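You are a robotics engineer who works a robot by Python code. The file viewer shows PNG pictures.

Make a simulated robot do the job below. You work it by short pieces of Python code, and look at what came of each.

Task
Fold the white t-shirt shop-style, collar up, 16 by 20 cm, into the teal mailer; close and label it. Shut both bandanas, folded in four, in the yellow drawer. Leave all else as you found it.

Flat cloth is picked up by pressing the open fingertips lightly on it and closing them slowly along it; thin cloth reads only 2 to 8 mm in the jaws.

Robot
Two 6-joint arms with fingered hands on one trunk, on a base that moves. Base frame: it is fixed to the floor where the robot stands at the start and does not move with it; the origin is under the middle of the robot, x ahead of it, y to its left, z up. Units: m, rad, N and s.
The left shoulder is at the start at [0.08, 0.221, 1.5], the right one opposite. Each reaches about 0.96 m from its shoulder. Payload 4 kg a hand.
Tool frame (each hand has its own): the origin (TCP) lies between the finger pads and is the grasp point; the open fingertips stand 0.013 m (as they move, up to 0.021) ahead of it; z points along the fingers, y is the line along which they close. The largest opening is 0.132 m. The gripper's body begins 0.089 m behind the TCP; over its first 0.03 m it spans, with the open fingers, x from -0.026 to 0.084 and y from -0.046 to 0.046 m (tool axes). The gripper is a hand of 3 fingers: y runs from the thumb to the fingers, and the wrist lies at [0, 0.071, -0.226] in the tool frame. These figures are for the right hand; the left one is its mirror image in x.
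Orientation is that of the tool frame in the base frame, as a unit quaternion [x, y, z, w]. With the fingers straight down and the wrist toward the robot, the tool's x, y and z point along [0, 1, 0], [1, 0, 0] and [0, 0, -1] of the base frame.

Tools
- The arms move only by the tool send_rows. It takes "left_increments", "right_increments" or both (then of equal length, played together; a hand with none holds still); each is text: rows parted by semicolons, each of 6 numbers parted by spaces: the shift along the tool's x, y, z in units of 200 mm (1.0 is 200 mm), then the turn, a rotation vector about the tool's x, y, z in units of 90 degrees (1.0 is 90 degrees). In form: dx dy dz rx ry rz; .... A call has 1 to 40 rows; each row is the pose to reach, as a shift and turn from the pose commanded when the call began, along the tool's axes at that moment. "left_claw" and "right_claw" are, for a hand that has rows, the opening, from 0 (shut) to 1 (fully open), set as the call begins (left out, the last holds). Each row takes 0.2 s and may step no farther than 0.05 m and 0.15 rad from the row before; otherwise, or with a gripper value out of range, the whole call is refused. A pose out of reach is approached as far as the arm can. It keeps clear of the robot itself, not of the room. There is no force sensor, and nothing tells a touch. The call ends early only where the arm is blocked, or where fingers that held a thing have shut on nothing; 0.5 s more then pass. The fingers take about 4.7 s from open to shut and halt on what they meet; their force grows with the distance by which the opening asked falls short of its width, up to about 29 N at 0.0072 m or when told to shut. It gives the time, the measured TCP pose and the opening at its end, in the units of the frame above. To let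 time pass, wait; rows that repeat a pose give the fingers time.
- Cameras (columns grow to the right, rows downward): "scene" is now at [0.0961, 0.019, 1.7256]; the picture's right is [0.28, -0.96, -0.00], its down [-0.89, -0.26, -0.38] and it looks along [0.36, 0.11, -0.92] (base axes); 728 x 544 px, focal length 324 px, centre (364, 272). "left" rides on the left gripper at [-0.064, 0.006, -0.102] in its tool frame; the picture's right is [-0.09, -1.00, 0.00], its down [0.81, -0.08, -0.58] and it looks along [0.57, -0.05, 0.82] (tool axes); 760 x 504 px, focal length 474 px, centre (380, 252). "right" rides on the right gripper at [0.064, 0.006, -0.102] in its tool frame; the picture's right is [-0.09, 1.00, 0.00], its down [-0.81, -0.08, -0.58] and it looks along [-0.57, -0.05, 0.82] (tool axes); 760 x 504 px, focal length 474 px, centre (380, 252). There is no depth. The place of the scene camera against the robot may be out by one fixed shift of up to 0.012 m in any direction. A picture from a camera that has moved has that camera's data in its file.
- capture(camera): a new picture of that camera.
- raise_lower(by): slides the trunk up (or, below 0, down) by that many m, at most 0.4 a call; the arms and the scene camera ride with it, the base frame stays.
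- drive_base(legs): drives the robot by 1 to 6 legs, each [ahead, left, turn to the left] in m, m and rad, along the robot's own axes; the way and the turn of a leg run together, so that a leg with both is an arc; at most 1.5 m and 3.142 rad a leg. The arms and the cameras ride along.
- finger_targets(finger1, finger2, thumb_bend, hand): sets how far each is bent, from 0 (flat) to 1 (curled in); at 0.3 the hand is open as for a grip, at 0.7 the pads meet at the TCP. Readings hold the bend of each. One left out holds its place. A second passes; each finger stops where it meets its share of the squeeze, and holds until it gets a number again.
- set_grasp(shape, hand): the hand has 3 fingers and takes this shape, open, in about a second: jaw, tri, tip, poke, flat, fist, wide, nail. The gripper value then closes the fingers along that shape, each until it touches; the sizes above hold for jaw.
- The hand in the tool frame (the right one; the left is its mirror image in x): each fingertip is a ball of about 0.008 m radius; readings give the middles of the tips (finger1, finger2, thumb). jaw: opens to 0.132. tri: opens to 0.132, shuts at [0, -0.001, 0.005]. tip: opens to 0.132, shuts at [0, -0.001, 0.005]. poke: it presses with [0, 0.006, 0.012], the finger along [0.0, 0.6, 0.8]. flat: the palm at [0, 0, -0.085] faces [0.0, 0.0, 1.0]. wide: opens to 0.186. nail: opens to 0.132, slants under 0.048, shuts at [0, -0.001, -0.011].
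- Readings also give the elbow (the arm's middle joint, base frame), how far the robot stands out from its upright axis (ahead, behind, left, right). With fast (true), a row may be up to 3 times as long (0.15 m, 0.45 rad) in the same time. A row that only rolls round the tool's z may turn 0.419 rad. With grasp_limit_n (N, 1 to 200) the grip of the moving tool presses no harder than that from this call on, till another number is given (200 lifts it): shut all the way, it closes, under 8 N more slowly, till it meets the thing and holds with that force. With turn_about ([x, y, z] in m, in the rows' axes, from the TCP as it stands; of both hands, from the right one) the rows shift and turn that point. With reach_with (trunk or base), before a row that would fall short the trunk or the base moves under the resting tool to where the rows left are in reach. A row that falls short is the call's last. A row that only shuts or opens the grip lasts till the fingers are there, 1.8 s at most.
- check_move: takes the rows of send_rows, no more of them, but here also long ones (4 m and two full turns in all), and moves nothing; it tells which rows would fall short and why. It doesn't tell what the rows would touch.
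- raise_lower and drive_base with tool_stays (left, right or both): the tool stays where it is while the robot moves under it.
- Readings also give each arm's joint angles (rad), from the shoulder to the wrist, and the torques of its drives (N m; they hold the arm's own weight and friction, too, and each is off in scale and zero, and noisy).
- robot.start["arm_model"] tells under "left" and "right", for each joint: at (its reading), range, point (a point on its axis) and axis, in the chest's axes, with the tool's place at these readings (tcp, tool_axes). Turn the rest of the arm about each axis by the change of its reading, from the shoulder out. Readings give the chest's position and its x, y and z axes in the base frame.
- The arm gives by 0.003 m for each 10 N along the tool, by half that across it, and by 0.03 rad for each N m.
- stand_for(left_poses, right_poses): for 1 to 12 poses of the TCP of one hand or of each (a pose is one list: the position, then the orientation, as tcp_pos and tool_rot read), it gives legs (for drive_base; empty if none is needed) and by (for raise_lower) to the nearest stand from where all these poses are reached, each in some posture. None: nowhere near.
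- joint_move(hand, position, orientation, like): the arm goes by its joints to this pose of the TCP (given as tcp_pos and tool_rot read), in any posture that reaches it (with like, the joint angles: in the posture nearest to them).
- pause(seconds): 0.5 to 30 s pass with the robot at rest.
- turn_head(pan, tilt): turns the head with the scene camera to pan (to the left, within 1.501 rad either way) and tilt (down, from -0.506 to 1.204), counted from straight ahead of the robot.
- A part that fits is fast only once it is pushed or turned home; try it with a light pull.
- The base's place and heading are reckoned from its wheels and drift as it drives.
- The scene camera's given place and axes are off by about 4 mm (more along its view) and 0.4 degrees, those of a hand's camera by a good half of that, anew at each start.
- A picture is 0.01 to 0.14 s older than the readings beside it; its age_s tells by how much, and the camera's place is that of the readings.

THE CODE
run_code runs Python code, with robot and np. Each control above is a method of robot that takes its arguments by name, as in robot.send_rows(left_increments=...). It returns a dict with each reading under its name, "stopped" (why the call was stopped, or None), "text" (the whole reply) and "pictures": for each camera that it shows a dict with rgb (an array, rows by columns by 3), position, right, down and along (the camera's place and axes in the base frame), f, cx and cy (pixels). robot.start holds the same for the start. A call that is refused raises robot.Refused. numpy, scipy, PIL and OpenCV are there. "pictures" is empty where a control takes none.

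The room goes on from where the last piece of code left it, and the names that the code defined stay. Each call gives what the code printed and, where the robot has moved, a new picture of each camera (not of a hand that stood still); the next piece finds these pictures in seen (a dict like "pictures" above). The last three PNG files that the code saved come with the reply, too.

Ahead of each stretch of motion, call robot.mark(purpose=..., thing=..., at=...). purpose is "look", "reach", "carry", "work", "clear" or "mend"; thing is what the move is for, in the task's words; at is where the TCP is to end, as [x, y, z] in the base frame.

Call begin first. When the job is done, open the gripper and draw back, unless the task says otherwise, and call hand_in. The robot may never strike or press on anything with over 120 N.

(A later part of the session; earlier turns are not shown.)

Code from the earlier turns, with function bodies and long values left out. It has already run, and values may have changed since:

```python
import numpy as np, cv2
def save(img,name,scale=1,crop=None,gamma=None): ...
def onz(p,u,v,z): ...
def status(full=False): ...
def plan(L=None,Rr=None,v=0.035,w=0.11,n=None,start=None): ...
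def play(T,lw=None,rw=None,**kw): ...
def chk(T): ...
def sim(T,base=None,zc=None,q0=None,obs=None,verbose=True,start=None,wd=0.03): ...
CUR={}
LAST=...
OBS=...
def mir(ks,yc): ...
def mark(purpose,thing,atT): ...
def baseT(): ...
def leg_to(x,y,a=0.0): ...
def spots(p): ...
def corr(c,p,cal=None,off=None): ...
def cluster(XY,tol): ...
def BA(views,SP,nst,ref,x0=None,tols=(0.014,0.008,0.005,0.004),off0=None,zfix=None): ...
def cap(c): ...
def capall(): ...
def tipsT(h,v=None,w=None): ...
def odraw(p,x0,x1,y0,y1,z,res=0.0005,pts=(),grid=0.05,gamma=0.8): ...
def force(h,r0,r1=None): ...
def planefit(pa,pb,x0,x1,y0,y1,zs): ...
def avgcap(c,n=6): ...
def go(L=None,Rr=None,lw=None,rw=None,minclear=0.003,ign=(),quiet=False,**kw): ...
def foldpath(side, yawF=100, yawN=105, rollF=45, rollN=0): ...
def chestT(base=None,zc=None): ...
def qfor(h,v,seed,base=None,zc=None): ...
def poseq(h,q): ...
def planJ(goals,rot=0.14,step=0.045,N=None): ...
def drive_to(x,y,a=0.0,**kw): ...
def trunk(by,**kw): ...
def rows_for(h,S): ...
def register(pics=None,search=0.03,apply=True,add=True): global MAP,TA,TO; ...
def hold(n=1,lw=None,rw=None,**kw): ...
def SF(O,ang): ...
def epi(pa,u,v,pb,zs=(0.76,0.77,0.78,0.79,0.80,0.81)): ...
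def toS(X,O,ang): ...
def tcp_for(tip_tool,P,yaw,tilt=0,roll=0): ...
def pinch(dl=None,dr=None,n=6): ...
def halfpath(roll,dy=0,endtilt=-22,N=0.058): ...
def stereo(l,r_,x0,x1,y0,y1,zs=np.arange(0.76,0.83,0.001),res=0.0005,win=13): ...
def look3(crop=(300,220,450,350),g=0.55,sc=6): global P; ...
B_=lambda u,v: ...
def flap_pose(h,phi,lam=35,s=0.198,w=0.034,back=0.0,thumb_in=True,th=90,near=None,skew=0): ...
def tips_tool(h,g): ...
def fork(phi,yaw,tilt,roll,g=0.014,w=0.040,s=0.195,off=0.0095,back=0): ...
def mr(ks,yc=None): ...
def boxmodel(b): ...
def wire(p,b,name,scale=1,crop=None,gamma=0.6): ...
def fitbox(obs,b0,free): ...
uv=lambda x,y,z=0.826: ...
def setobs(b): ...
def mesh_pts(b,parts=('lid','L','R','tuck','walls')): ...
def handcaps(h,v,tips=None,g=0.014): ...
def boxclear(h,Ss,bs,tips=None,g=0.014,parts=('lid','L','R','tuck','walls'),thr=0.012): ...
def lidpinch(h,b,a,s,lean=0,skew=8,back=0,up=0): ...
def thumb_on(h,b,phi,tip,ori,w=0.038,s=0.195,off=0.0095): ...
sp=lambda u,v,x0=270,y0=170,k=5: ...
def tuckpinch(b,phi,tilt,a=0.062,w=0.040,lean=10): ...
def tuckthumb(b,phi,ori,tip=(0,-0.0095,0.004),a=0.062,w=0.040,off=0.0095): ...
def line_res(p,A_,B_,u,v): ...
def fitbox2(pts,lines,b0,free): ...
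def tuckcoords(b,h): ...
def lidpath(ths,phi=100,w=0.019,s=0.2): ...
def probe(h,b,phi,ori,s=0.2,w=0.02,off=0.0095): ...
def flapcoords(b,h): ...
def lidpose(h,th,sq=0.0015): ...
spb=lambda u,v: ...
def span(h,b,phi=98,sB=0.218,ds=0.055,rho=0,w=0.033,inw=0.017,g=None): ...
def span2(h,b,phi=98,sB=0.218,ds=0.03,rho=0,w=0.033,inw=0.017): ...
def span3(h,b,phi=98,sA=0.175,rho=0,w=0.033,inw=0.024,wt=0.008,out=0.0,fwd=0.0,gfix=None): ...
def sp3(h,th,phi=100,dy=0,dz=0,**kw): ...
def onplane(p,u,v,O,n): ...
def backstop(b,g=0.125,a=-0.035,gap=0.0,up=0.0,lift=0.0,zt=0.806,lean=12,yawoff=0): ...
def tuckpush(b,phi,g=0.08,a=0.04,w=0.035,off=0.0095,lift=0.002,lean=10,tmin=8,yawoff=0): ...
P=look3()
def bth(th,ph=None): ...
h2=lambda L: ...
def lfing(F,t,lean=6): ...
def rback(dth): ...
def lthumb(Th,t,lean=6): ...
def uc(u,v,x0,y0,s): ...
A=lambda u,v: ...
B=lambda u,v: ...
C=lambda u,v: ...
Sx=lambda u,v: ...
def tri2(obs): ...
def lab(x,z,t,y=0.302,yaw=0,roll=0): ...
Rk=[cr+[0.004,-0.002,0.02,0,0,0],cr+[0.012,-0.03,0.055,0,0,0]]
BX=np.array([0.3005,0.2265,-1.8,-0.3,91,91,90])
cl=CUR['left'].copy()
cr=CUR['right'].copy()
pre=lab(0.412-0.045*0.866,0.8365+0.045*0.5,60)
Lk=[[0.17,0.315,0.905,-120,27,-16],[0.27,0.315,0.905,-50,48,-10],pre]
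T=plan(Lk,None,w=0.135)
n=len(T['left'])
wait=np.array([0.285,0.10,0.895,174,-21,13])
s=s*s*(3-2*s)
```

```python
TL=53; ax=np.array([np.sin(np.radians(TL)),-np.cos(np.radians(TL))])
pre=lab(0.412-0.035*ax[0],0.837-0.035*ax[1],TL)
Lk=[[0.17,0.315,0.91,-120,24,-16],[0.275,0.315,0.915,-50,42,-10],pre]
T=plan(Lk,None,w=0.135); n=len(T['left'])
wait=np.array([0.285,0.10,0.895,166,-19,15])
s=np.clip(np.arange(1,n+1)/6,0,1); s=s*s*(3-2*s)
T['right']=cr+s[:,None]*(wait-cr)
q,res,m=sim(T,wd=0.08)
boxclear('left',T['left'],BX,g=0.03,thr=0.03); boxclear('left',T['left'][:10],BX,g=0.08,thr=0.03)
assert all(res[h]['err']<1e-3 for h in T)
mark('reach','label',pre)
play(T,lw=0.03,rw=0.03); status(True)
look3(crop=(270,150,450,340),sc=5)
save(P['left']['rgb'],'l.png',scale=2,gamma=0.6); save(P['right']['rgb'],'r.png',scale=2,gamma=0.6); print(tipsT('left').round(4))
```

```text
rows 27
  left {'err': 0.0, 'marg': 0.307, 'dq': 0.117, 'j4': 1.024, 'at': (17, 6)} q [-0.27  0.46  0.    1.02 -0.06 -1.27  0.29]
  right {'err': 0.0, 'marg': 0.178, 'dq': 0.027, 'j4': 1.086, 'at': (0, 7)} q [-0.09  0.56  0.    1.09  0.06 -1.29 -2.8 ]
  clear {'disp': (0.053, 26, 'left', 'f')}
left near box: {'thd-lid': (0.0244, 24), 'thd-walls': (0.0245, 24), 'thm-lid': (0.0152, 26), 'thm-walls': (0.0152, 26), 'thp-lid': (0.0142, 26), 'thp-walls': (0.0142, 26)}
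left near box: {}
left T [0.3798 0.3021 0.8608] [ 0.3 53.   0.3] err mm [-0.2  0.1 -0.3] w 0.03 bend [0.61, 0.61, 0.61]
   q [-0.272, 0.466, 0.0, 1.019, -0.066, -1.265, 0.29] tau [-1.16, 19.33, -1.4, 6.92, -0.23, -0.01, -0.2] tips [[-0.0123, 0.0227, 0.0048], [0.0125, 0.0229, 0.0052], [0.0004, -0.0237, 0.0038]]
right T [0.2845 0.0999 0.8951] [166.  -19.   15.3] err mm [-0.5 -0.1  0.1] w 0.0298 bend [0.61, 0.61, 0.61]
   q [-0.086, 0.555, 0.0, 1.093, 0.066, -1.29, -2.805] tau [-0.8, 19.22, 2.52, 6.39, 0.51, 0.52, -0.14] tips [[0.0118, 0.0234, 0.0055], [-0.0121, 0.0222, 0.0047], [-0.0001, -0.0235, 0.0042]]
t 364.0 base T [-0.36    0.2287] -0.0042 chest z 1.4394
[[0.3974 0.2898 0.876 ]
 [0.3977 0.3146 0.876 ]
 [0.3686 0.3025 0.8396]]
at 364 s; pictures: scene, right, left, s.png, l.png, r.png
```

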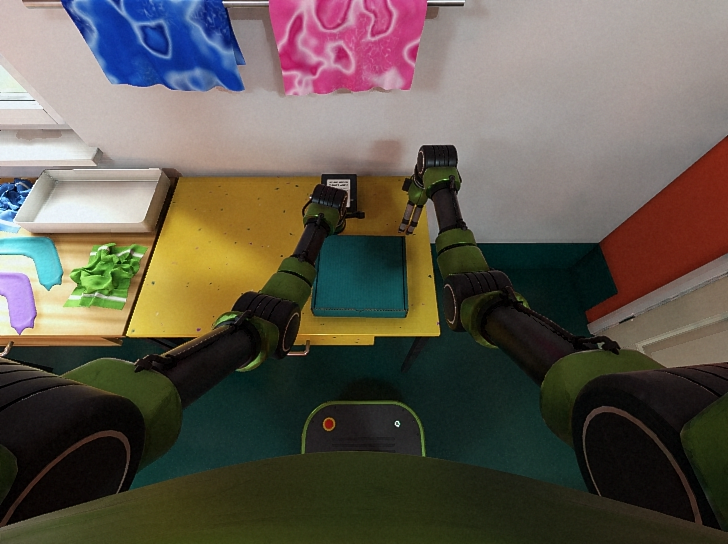

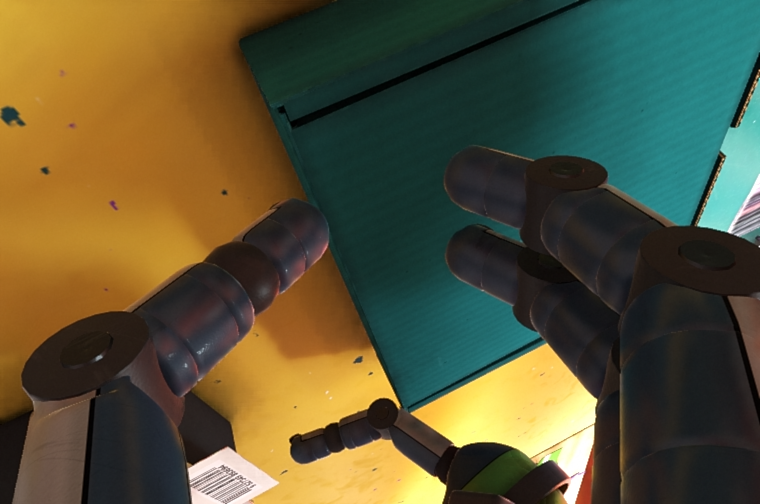

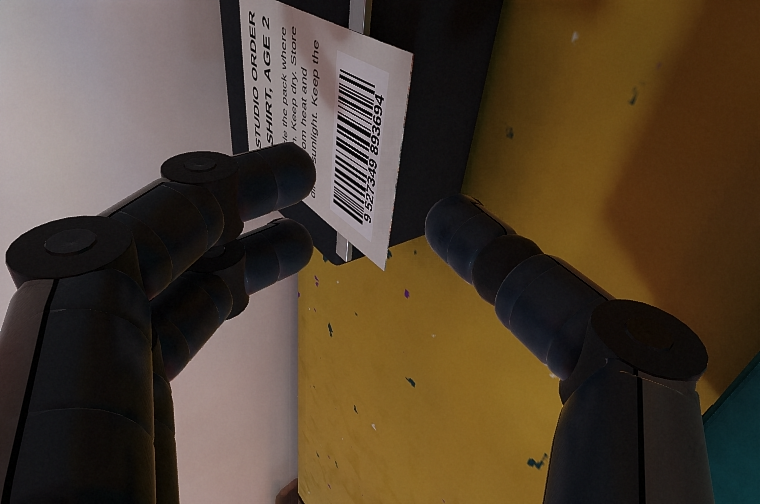

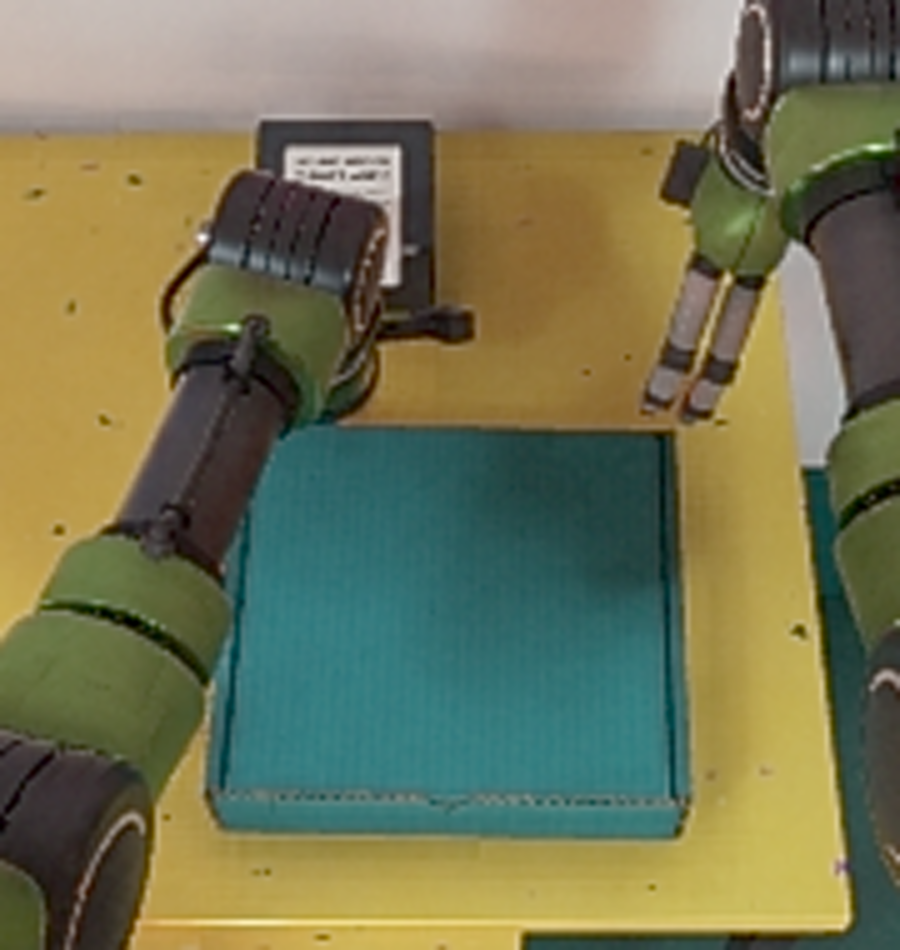

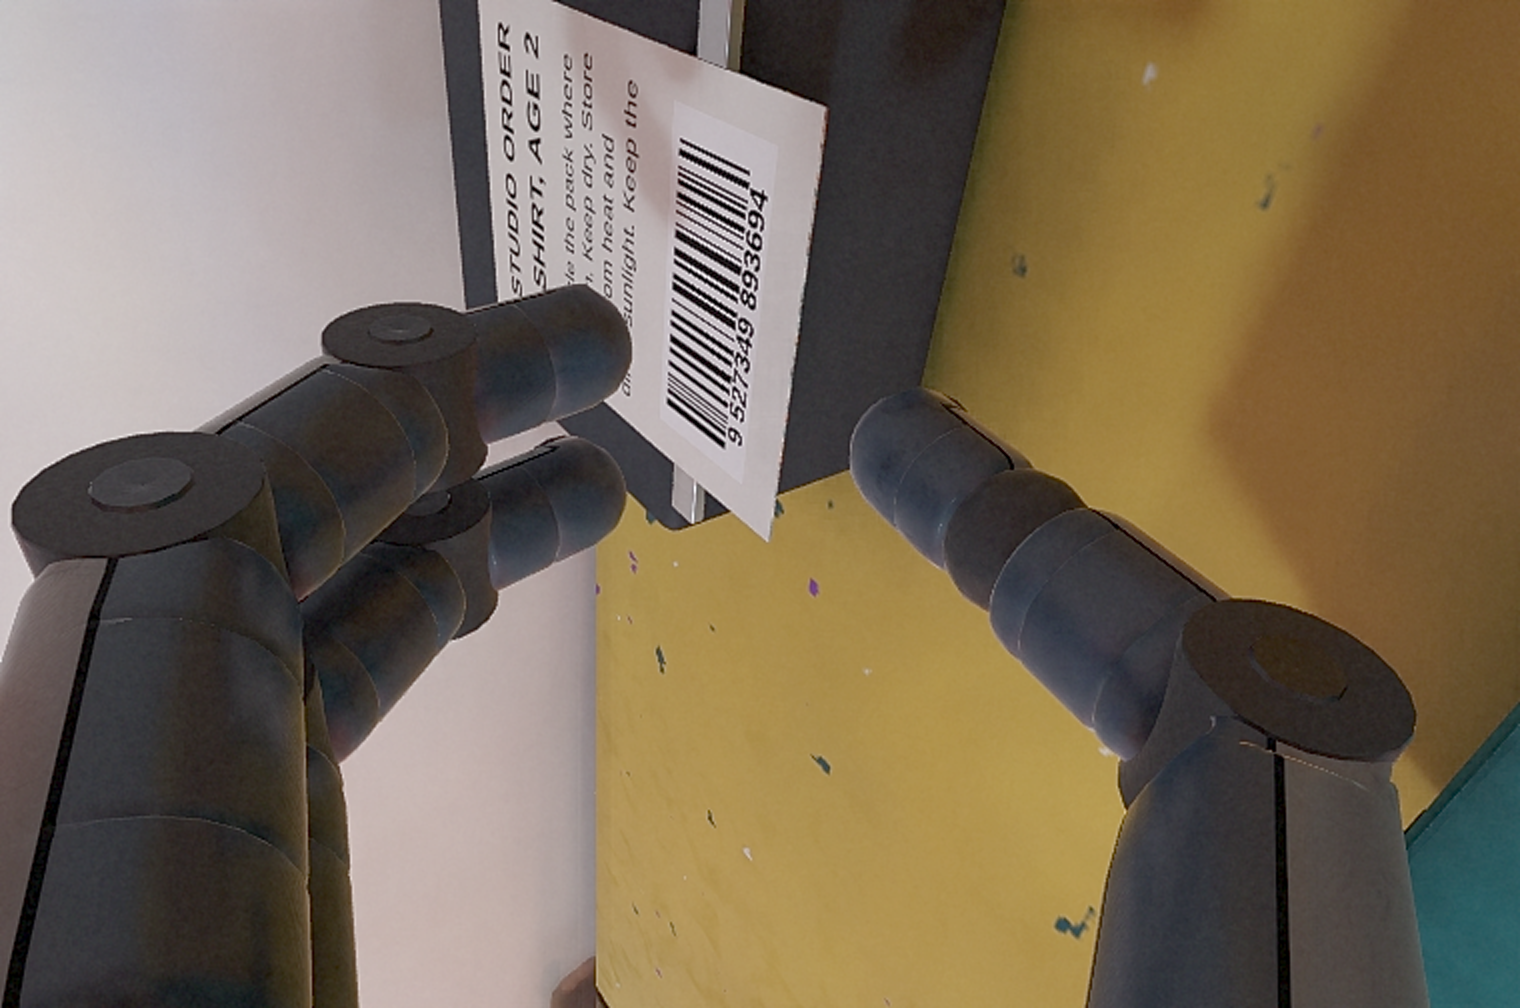

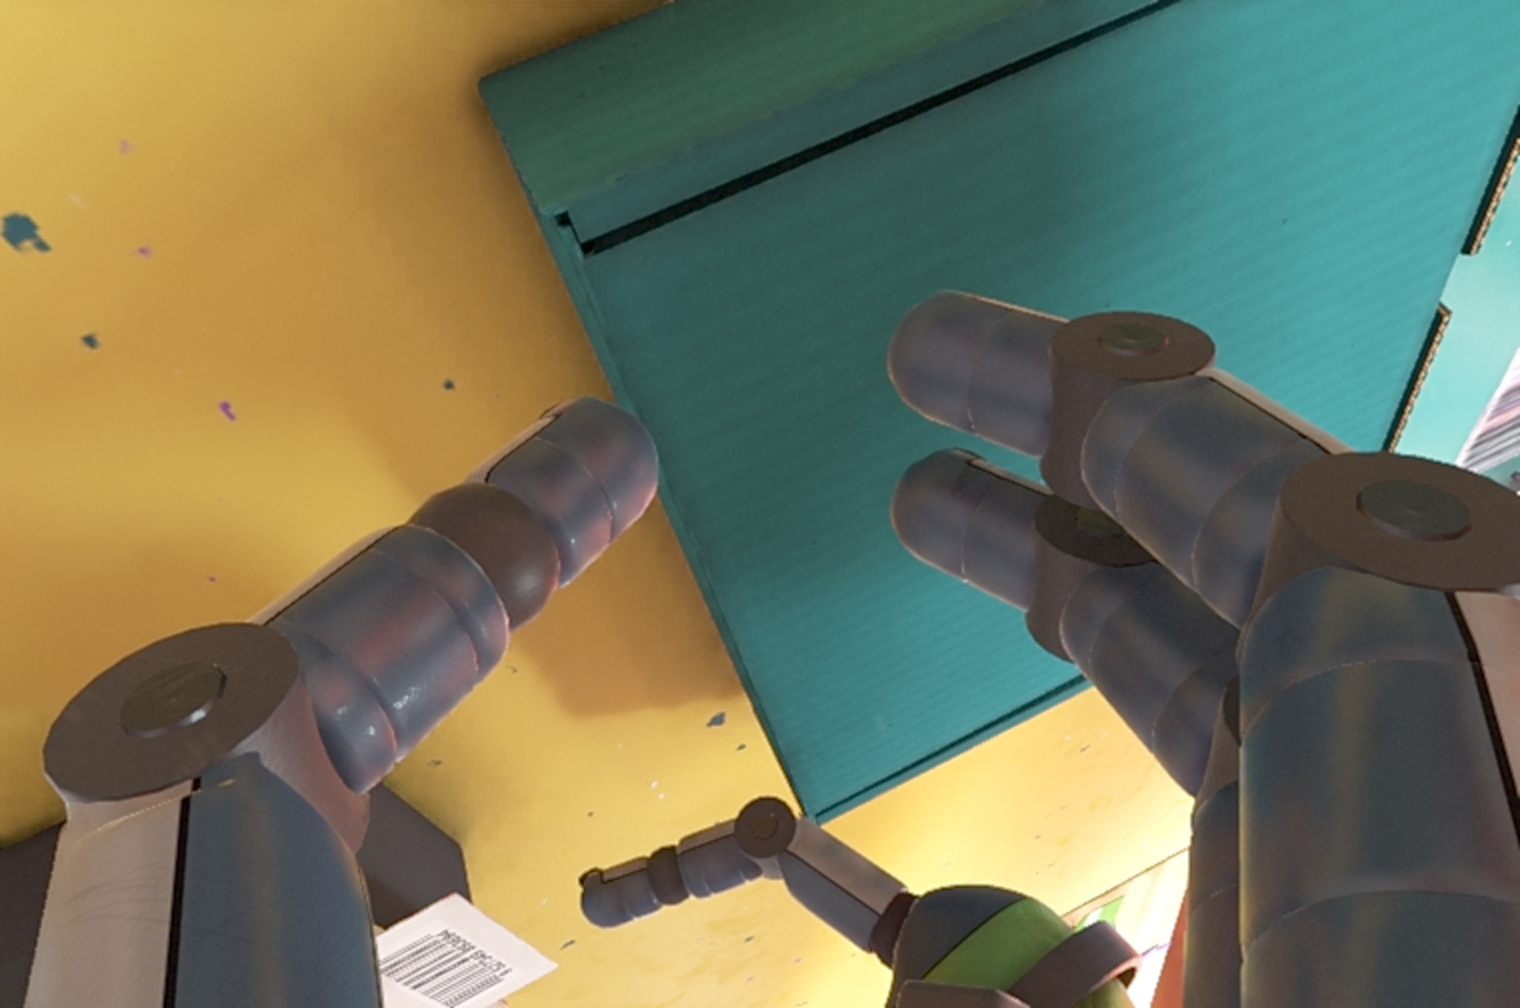

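```python
H2=lambda p,u,v:(p,(u+0.5)/2-0.5,(v+0.5)/2-0.5)
print(tri2([H2(P['left'],827,106),H2(P['right'],455,894),A(1140,333)])); print(tri2([H2(P['left'],768,541),H2(P['right'],557,966),B(900,612)]))
print(onz(*H2(P['left'],827,106),0.834),onz(*H2(P['left'],768,541),0.834))
g=lab(0.4148,0.8368,TL)
T=plan([g],None,n=[4]); q,res,m=sim(T,wd=0.03)
mark('reach','label',g)
play(T); status(); print(tipsT('left').round(4))
look3(crop=(270,150,450,340),sc=5)
save(P['left']['rgb'],'l.png',scale=2,gamma=0.6); save(P['right']['rgb'],'r.png',scale=4,crop=(150,350,450,504),gamma=0.6)
```

```text
(array([0.4009, 0.2642, 0.8338]), [[-0.0, -0.1], [0.0, -1.0], [-0.0, 0.7]])
(array([0.4012, 0.3402, 0.834 ]), [[0.4, -0.4], [0.5, -0.6], [-0.8, 0.3]])
[0.4006 0.2641 0.834 ] [0.4014 0.3405 0.834 ]
rows 4
  left {'err': 0.0, 'marg': 0.672, 'dq': 0.103, 'j4': 0.707, 'at': (3, 4)} q [-0.26  0.61  0.    0.71 -0.06 -1.11  0.28]
  clear {'disp': (0.009, 3, 'left', 'f')}
left T [0.4106 0.302  0.8397] [ 0.2 52.9  0.2] err mm [-0.2  0.  -0.1] w 0.03 bend [0.61, 0.61, 0.61]
right T [0.2845 0.0999 0.895 ] [166.  -19.   15.3] err mm [-0.5 -0.1  0. ] w 0.0298 bend [0.61, 0.61, 0.61]
t 365.7 base T [-0.36    0.2287] -0.0042 chest z 1.4394
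[[0.4282 0.2898 0.8549]
 [0.4285 0.3146 0.8548]
 [0.3993 0.3024 0.8185]]
at 366 s; pictures: scene, left, s.png, l.png, r.png
```

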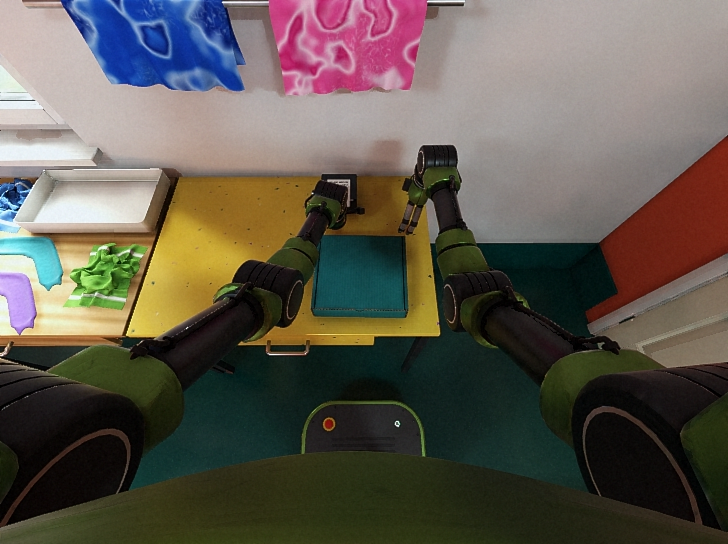

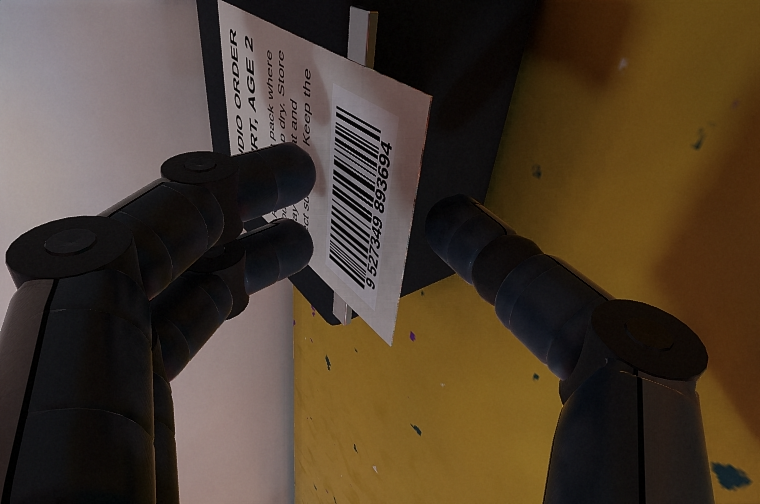

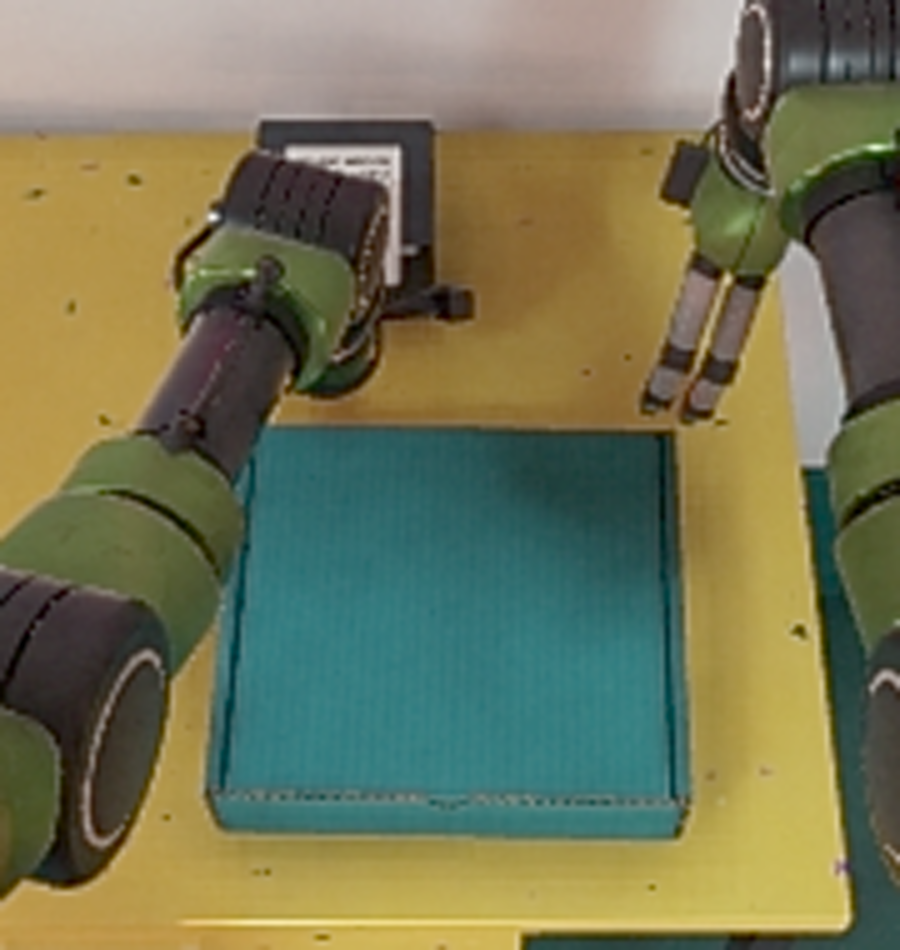

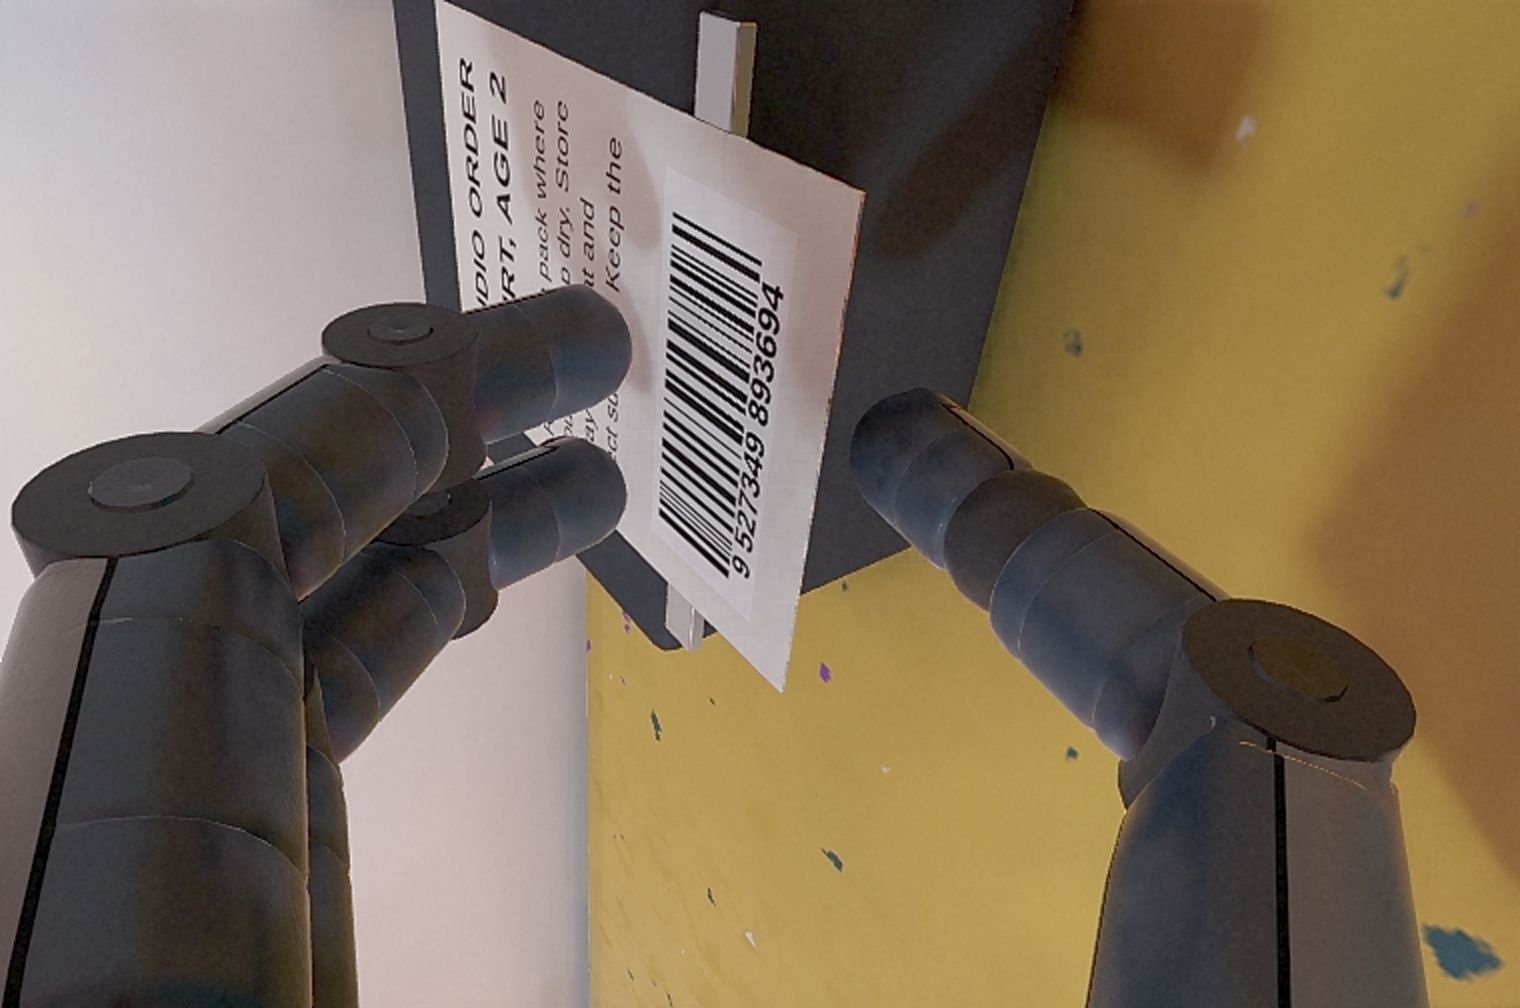

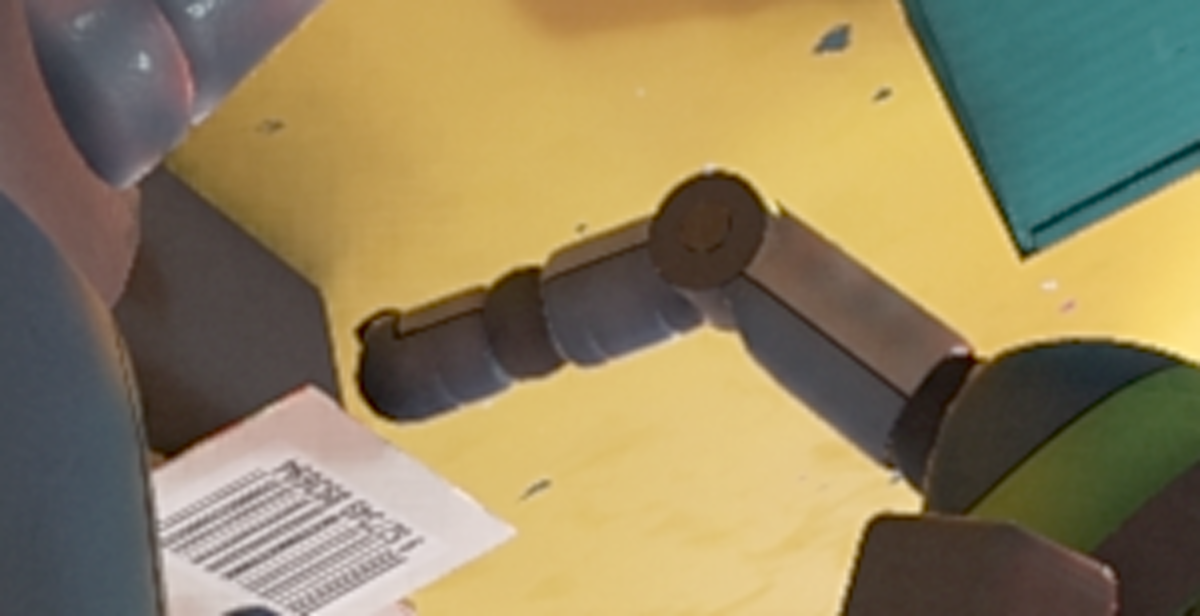

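```python
mark('reach','label',g)
ra=LAST
pinch(dl=[0,0,0.0008],n=5)
print(force('left',ra))
look3(crop=(270,150,450,340),sc=5)
save(P['left']['rgb'],'l.png',scale=2,gamma=0.6); save(P['right']['rgb'],'r.png',scale=4,crop=(150,350,450,504),gamma=0.6)
```

```text
left T [0.4111 0.3019 0.8423] [ 0.1 53.2  0.1] err mm [ 0.3 -0.1  1.7] w 0.0 bend [0.7, 0.7, 0.7]
right T [0.2845 0.0997 0.8952] [166.  -19.   15.3] err mm [-0.5 -0.3  0.2] w 0.0298 bend [0.61, 0.61, 0.61]
t 368.7 base T [-0.36    0.2286] -0.0042 chest z 1.4394
left gap mm [14.1 13.1]
[ 5.  -2.5 -0.6]
at 369 s; pictures: scene, left, s.png, l.png, r.png
```

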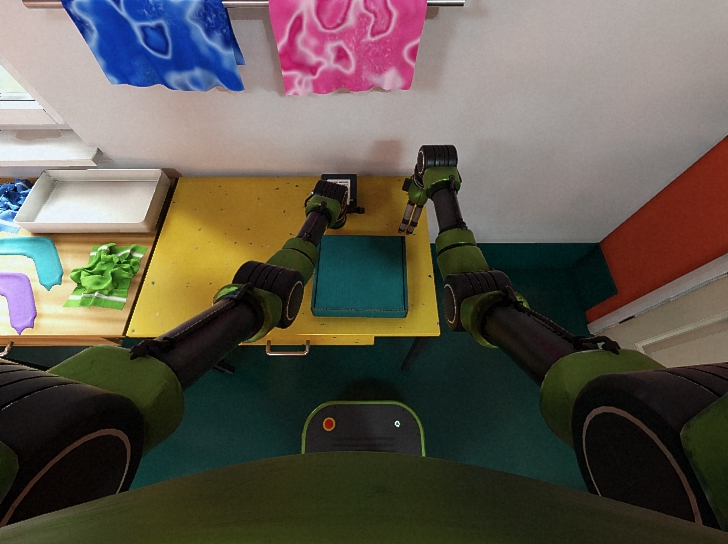

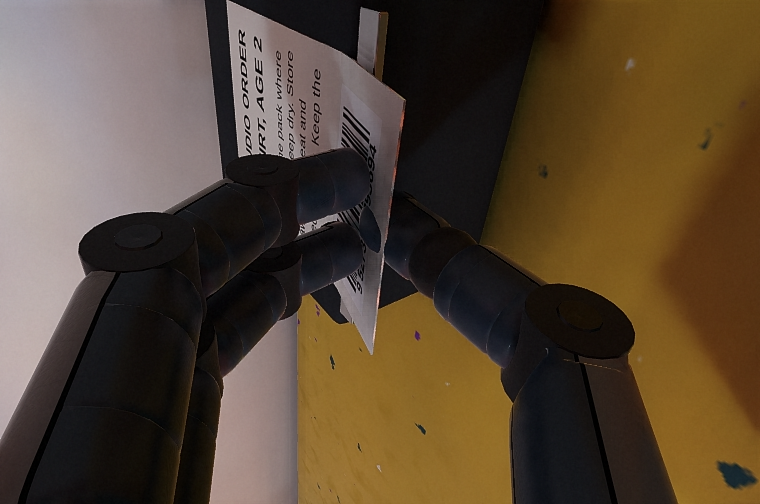

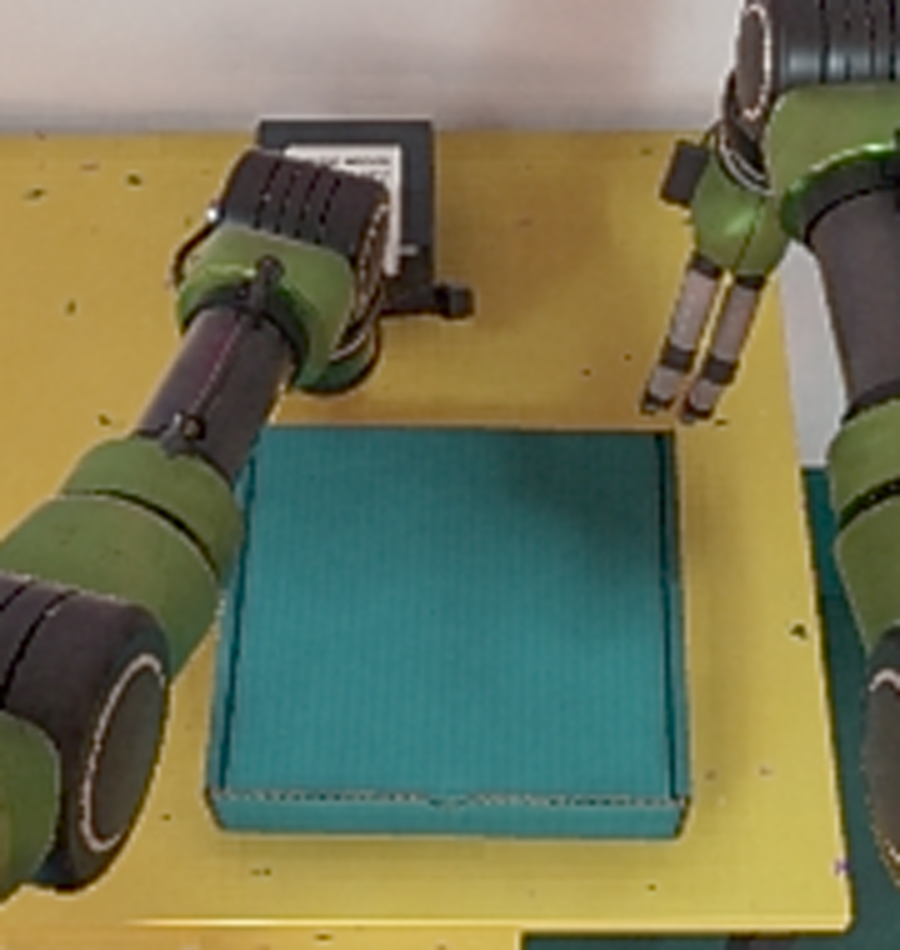

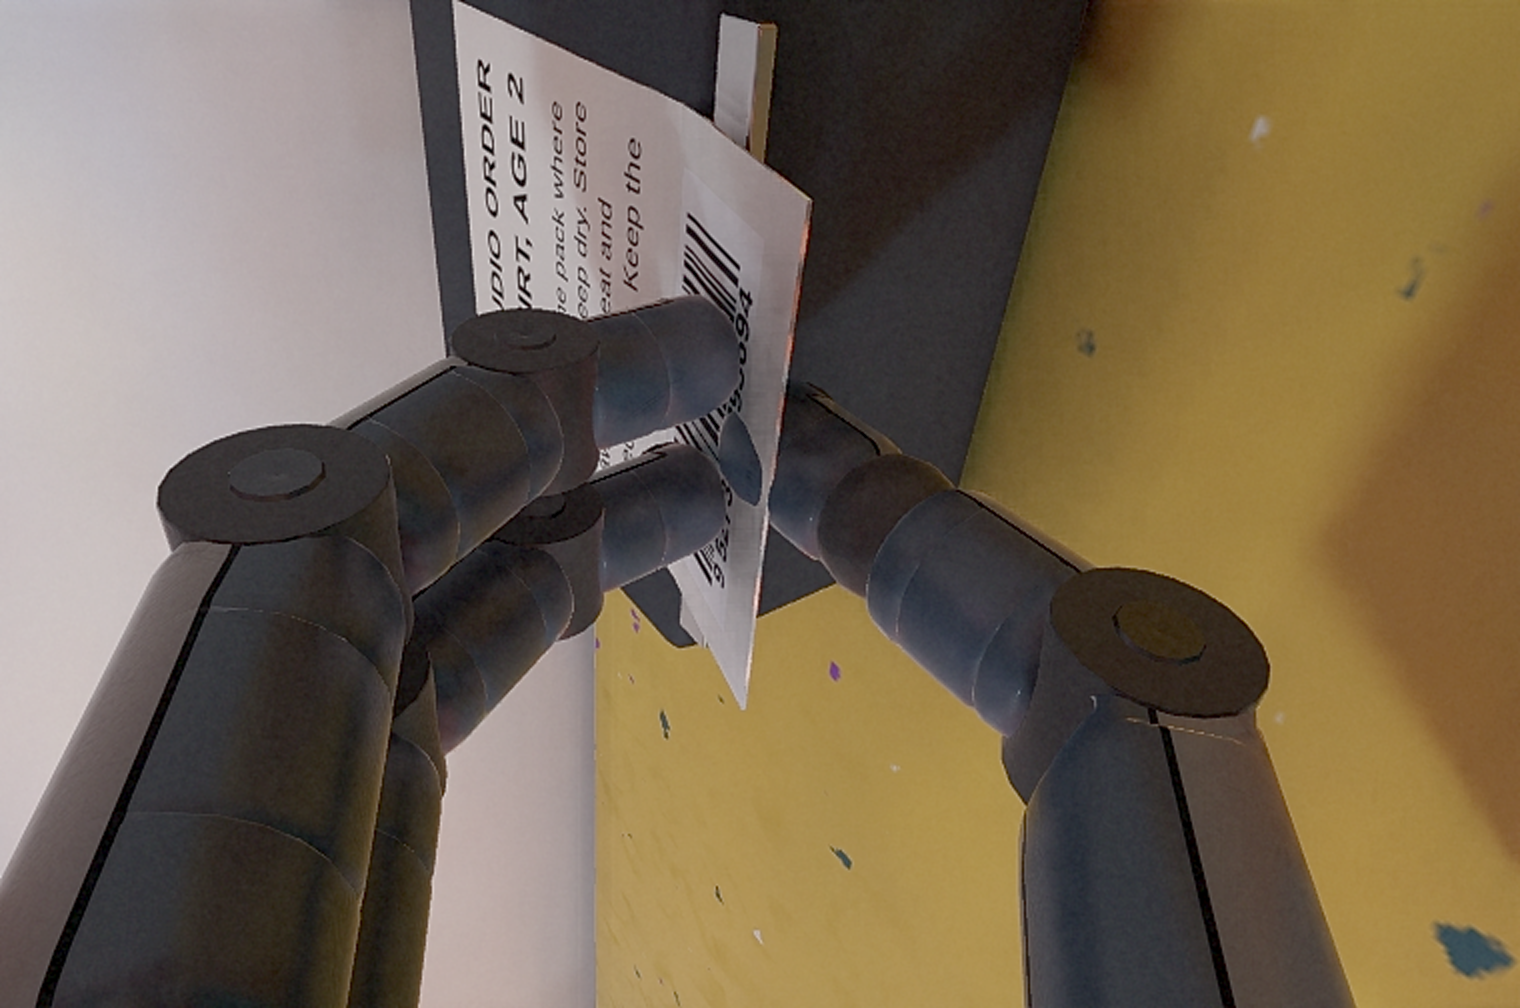

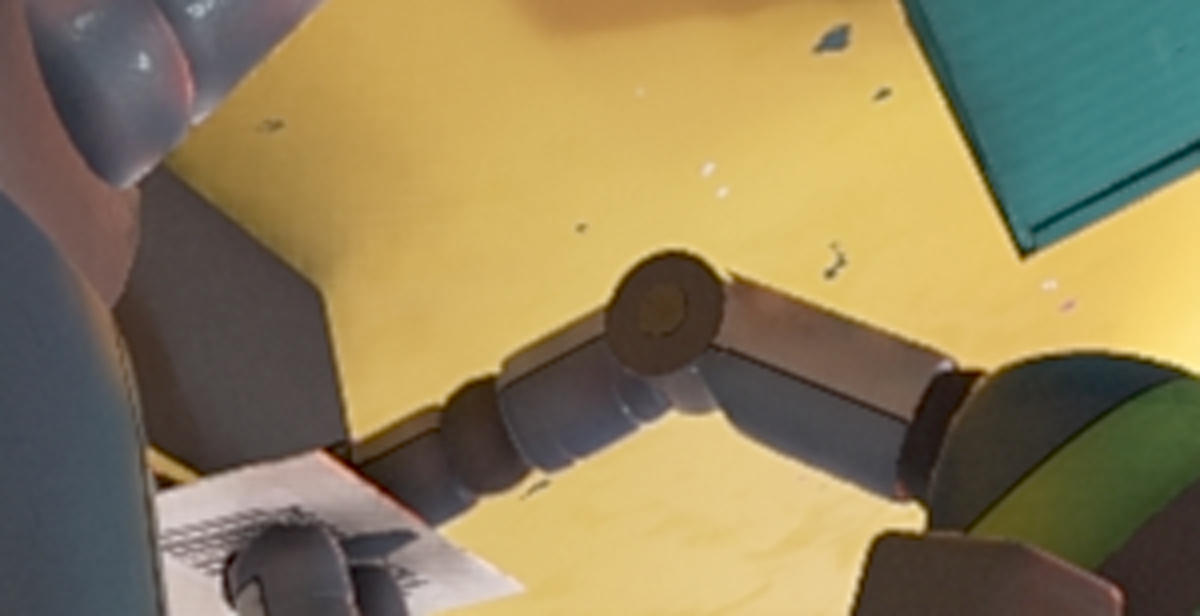

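```python
pk=lambda L,t:lab(0.4148+0.293*L,0.8345+0.707*L,t)
Lk=[pk(0.018,52),pk(0.055,50)]
T=plan(Lk,None,n=[2,3]); q,res,m=sim(T,wd=0.0)
mark('work','peel the label off',Lk[-1])
ra=LAST
play(T); status(True)
look3(crop=(270,150,450,340),sc=5)
save(P['left']['rgb'],'l.png',scale=2,gamma=0.6); save(P['right']['rgb'],'r.png',scale=4,crop=(150,350,450,504),gamma=0.6)
```

```text
rows 5
  left {'err': 0.0, 'marg': 0.677, 'dq': 0.039, 'j4': 0.712, 'at': (1, 4)} q [-0.24  0.67  0.    0.73 -0.04 -1.24  0.26]
  clear {'disp': (0.006, 0, 'left', 'f')}
left T [0.4266 0.3017 0.8771] [ 0.  50.1  0.2] err mm [-0.5 -0.3  0.5] w 0.0 bend [0.7, 0.7, 0.7]
   q [-0.248, 0.67, 0.0, 0.744, -0.049, -1.239, 0.264] tau [-0.54, 21.17, -1.61, 6.55, -0.2, -0.17, -0.19] tips [[-0.0122, 0.0084, 0.0053], [0.0118, 0.0079, 0.0047], [-0.0003, -0.0043, 0.0033]]
right T [0.2848 0.0999 0.8951] [166.2 -19.1  15.2] err mm [-0.2 -0.1  0.1] w 0.0298 bend [0.61, 0.61, 0.61]
   q [-0.086, 0.555, 0.0, 1.094, 0.066, -1.292, -2.805] tau [-0.8, 18.33, 2.55, 7.02, 0.49, 0.39, -0.11] tips [[0.0118, 0.0234, 0.0055], [-0.0121, 0.0222, 0.0047], [-0.0001, -0.0235, 0.0042]]
t 370.3 base T [-0.36    0.2287] -0.0042 chest z 1.4394
at 370 s; pictures: scene, left, s.png, l.png, r.png
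```

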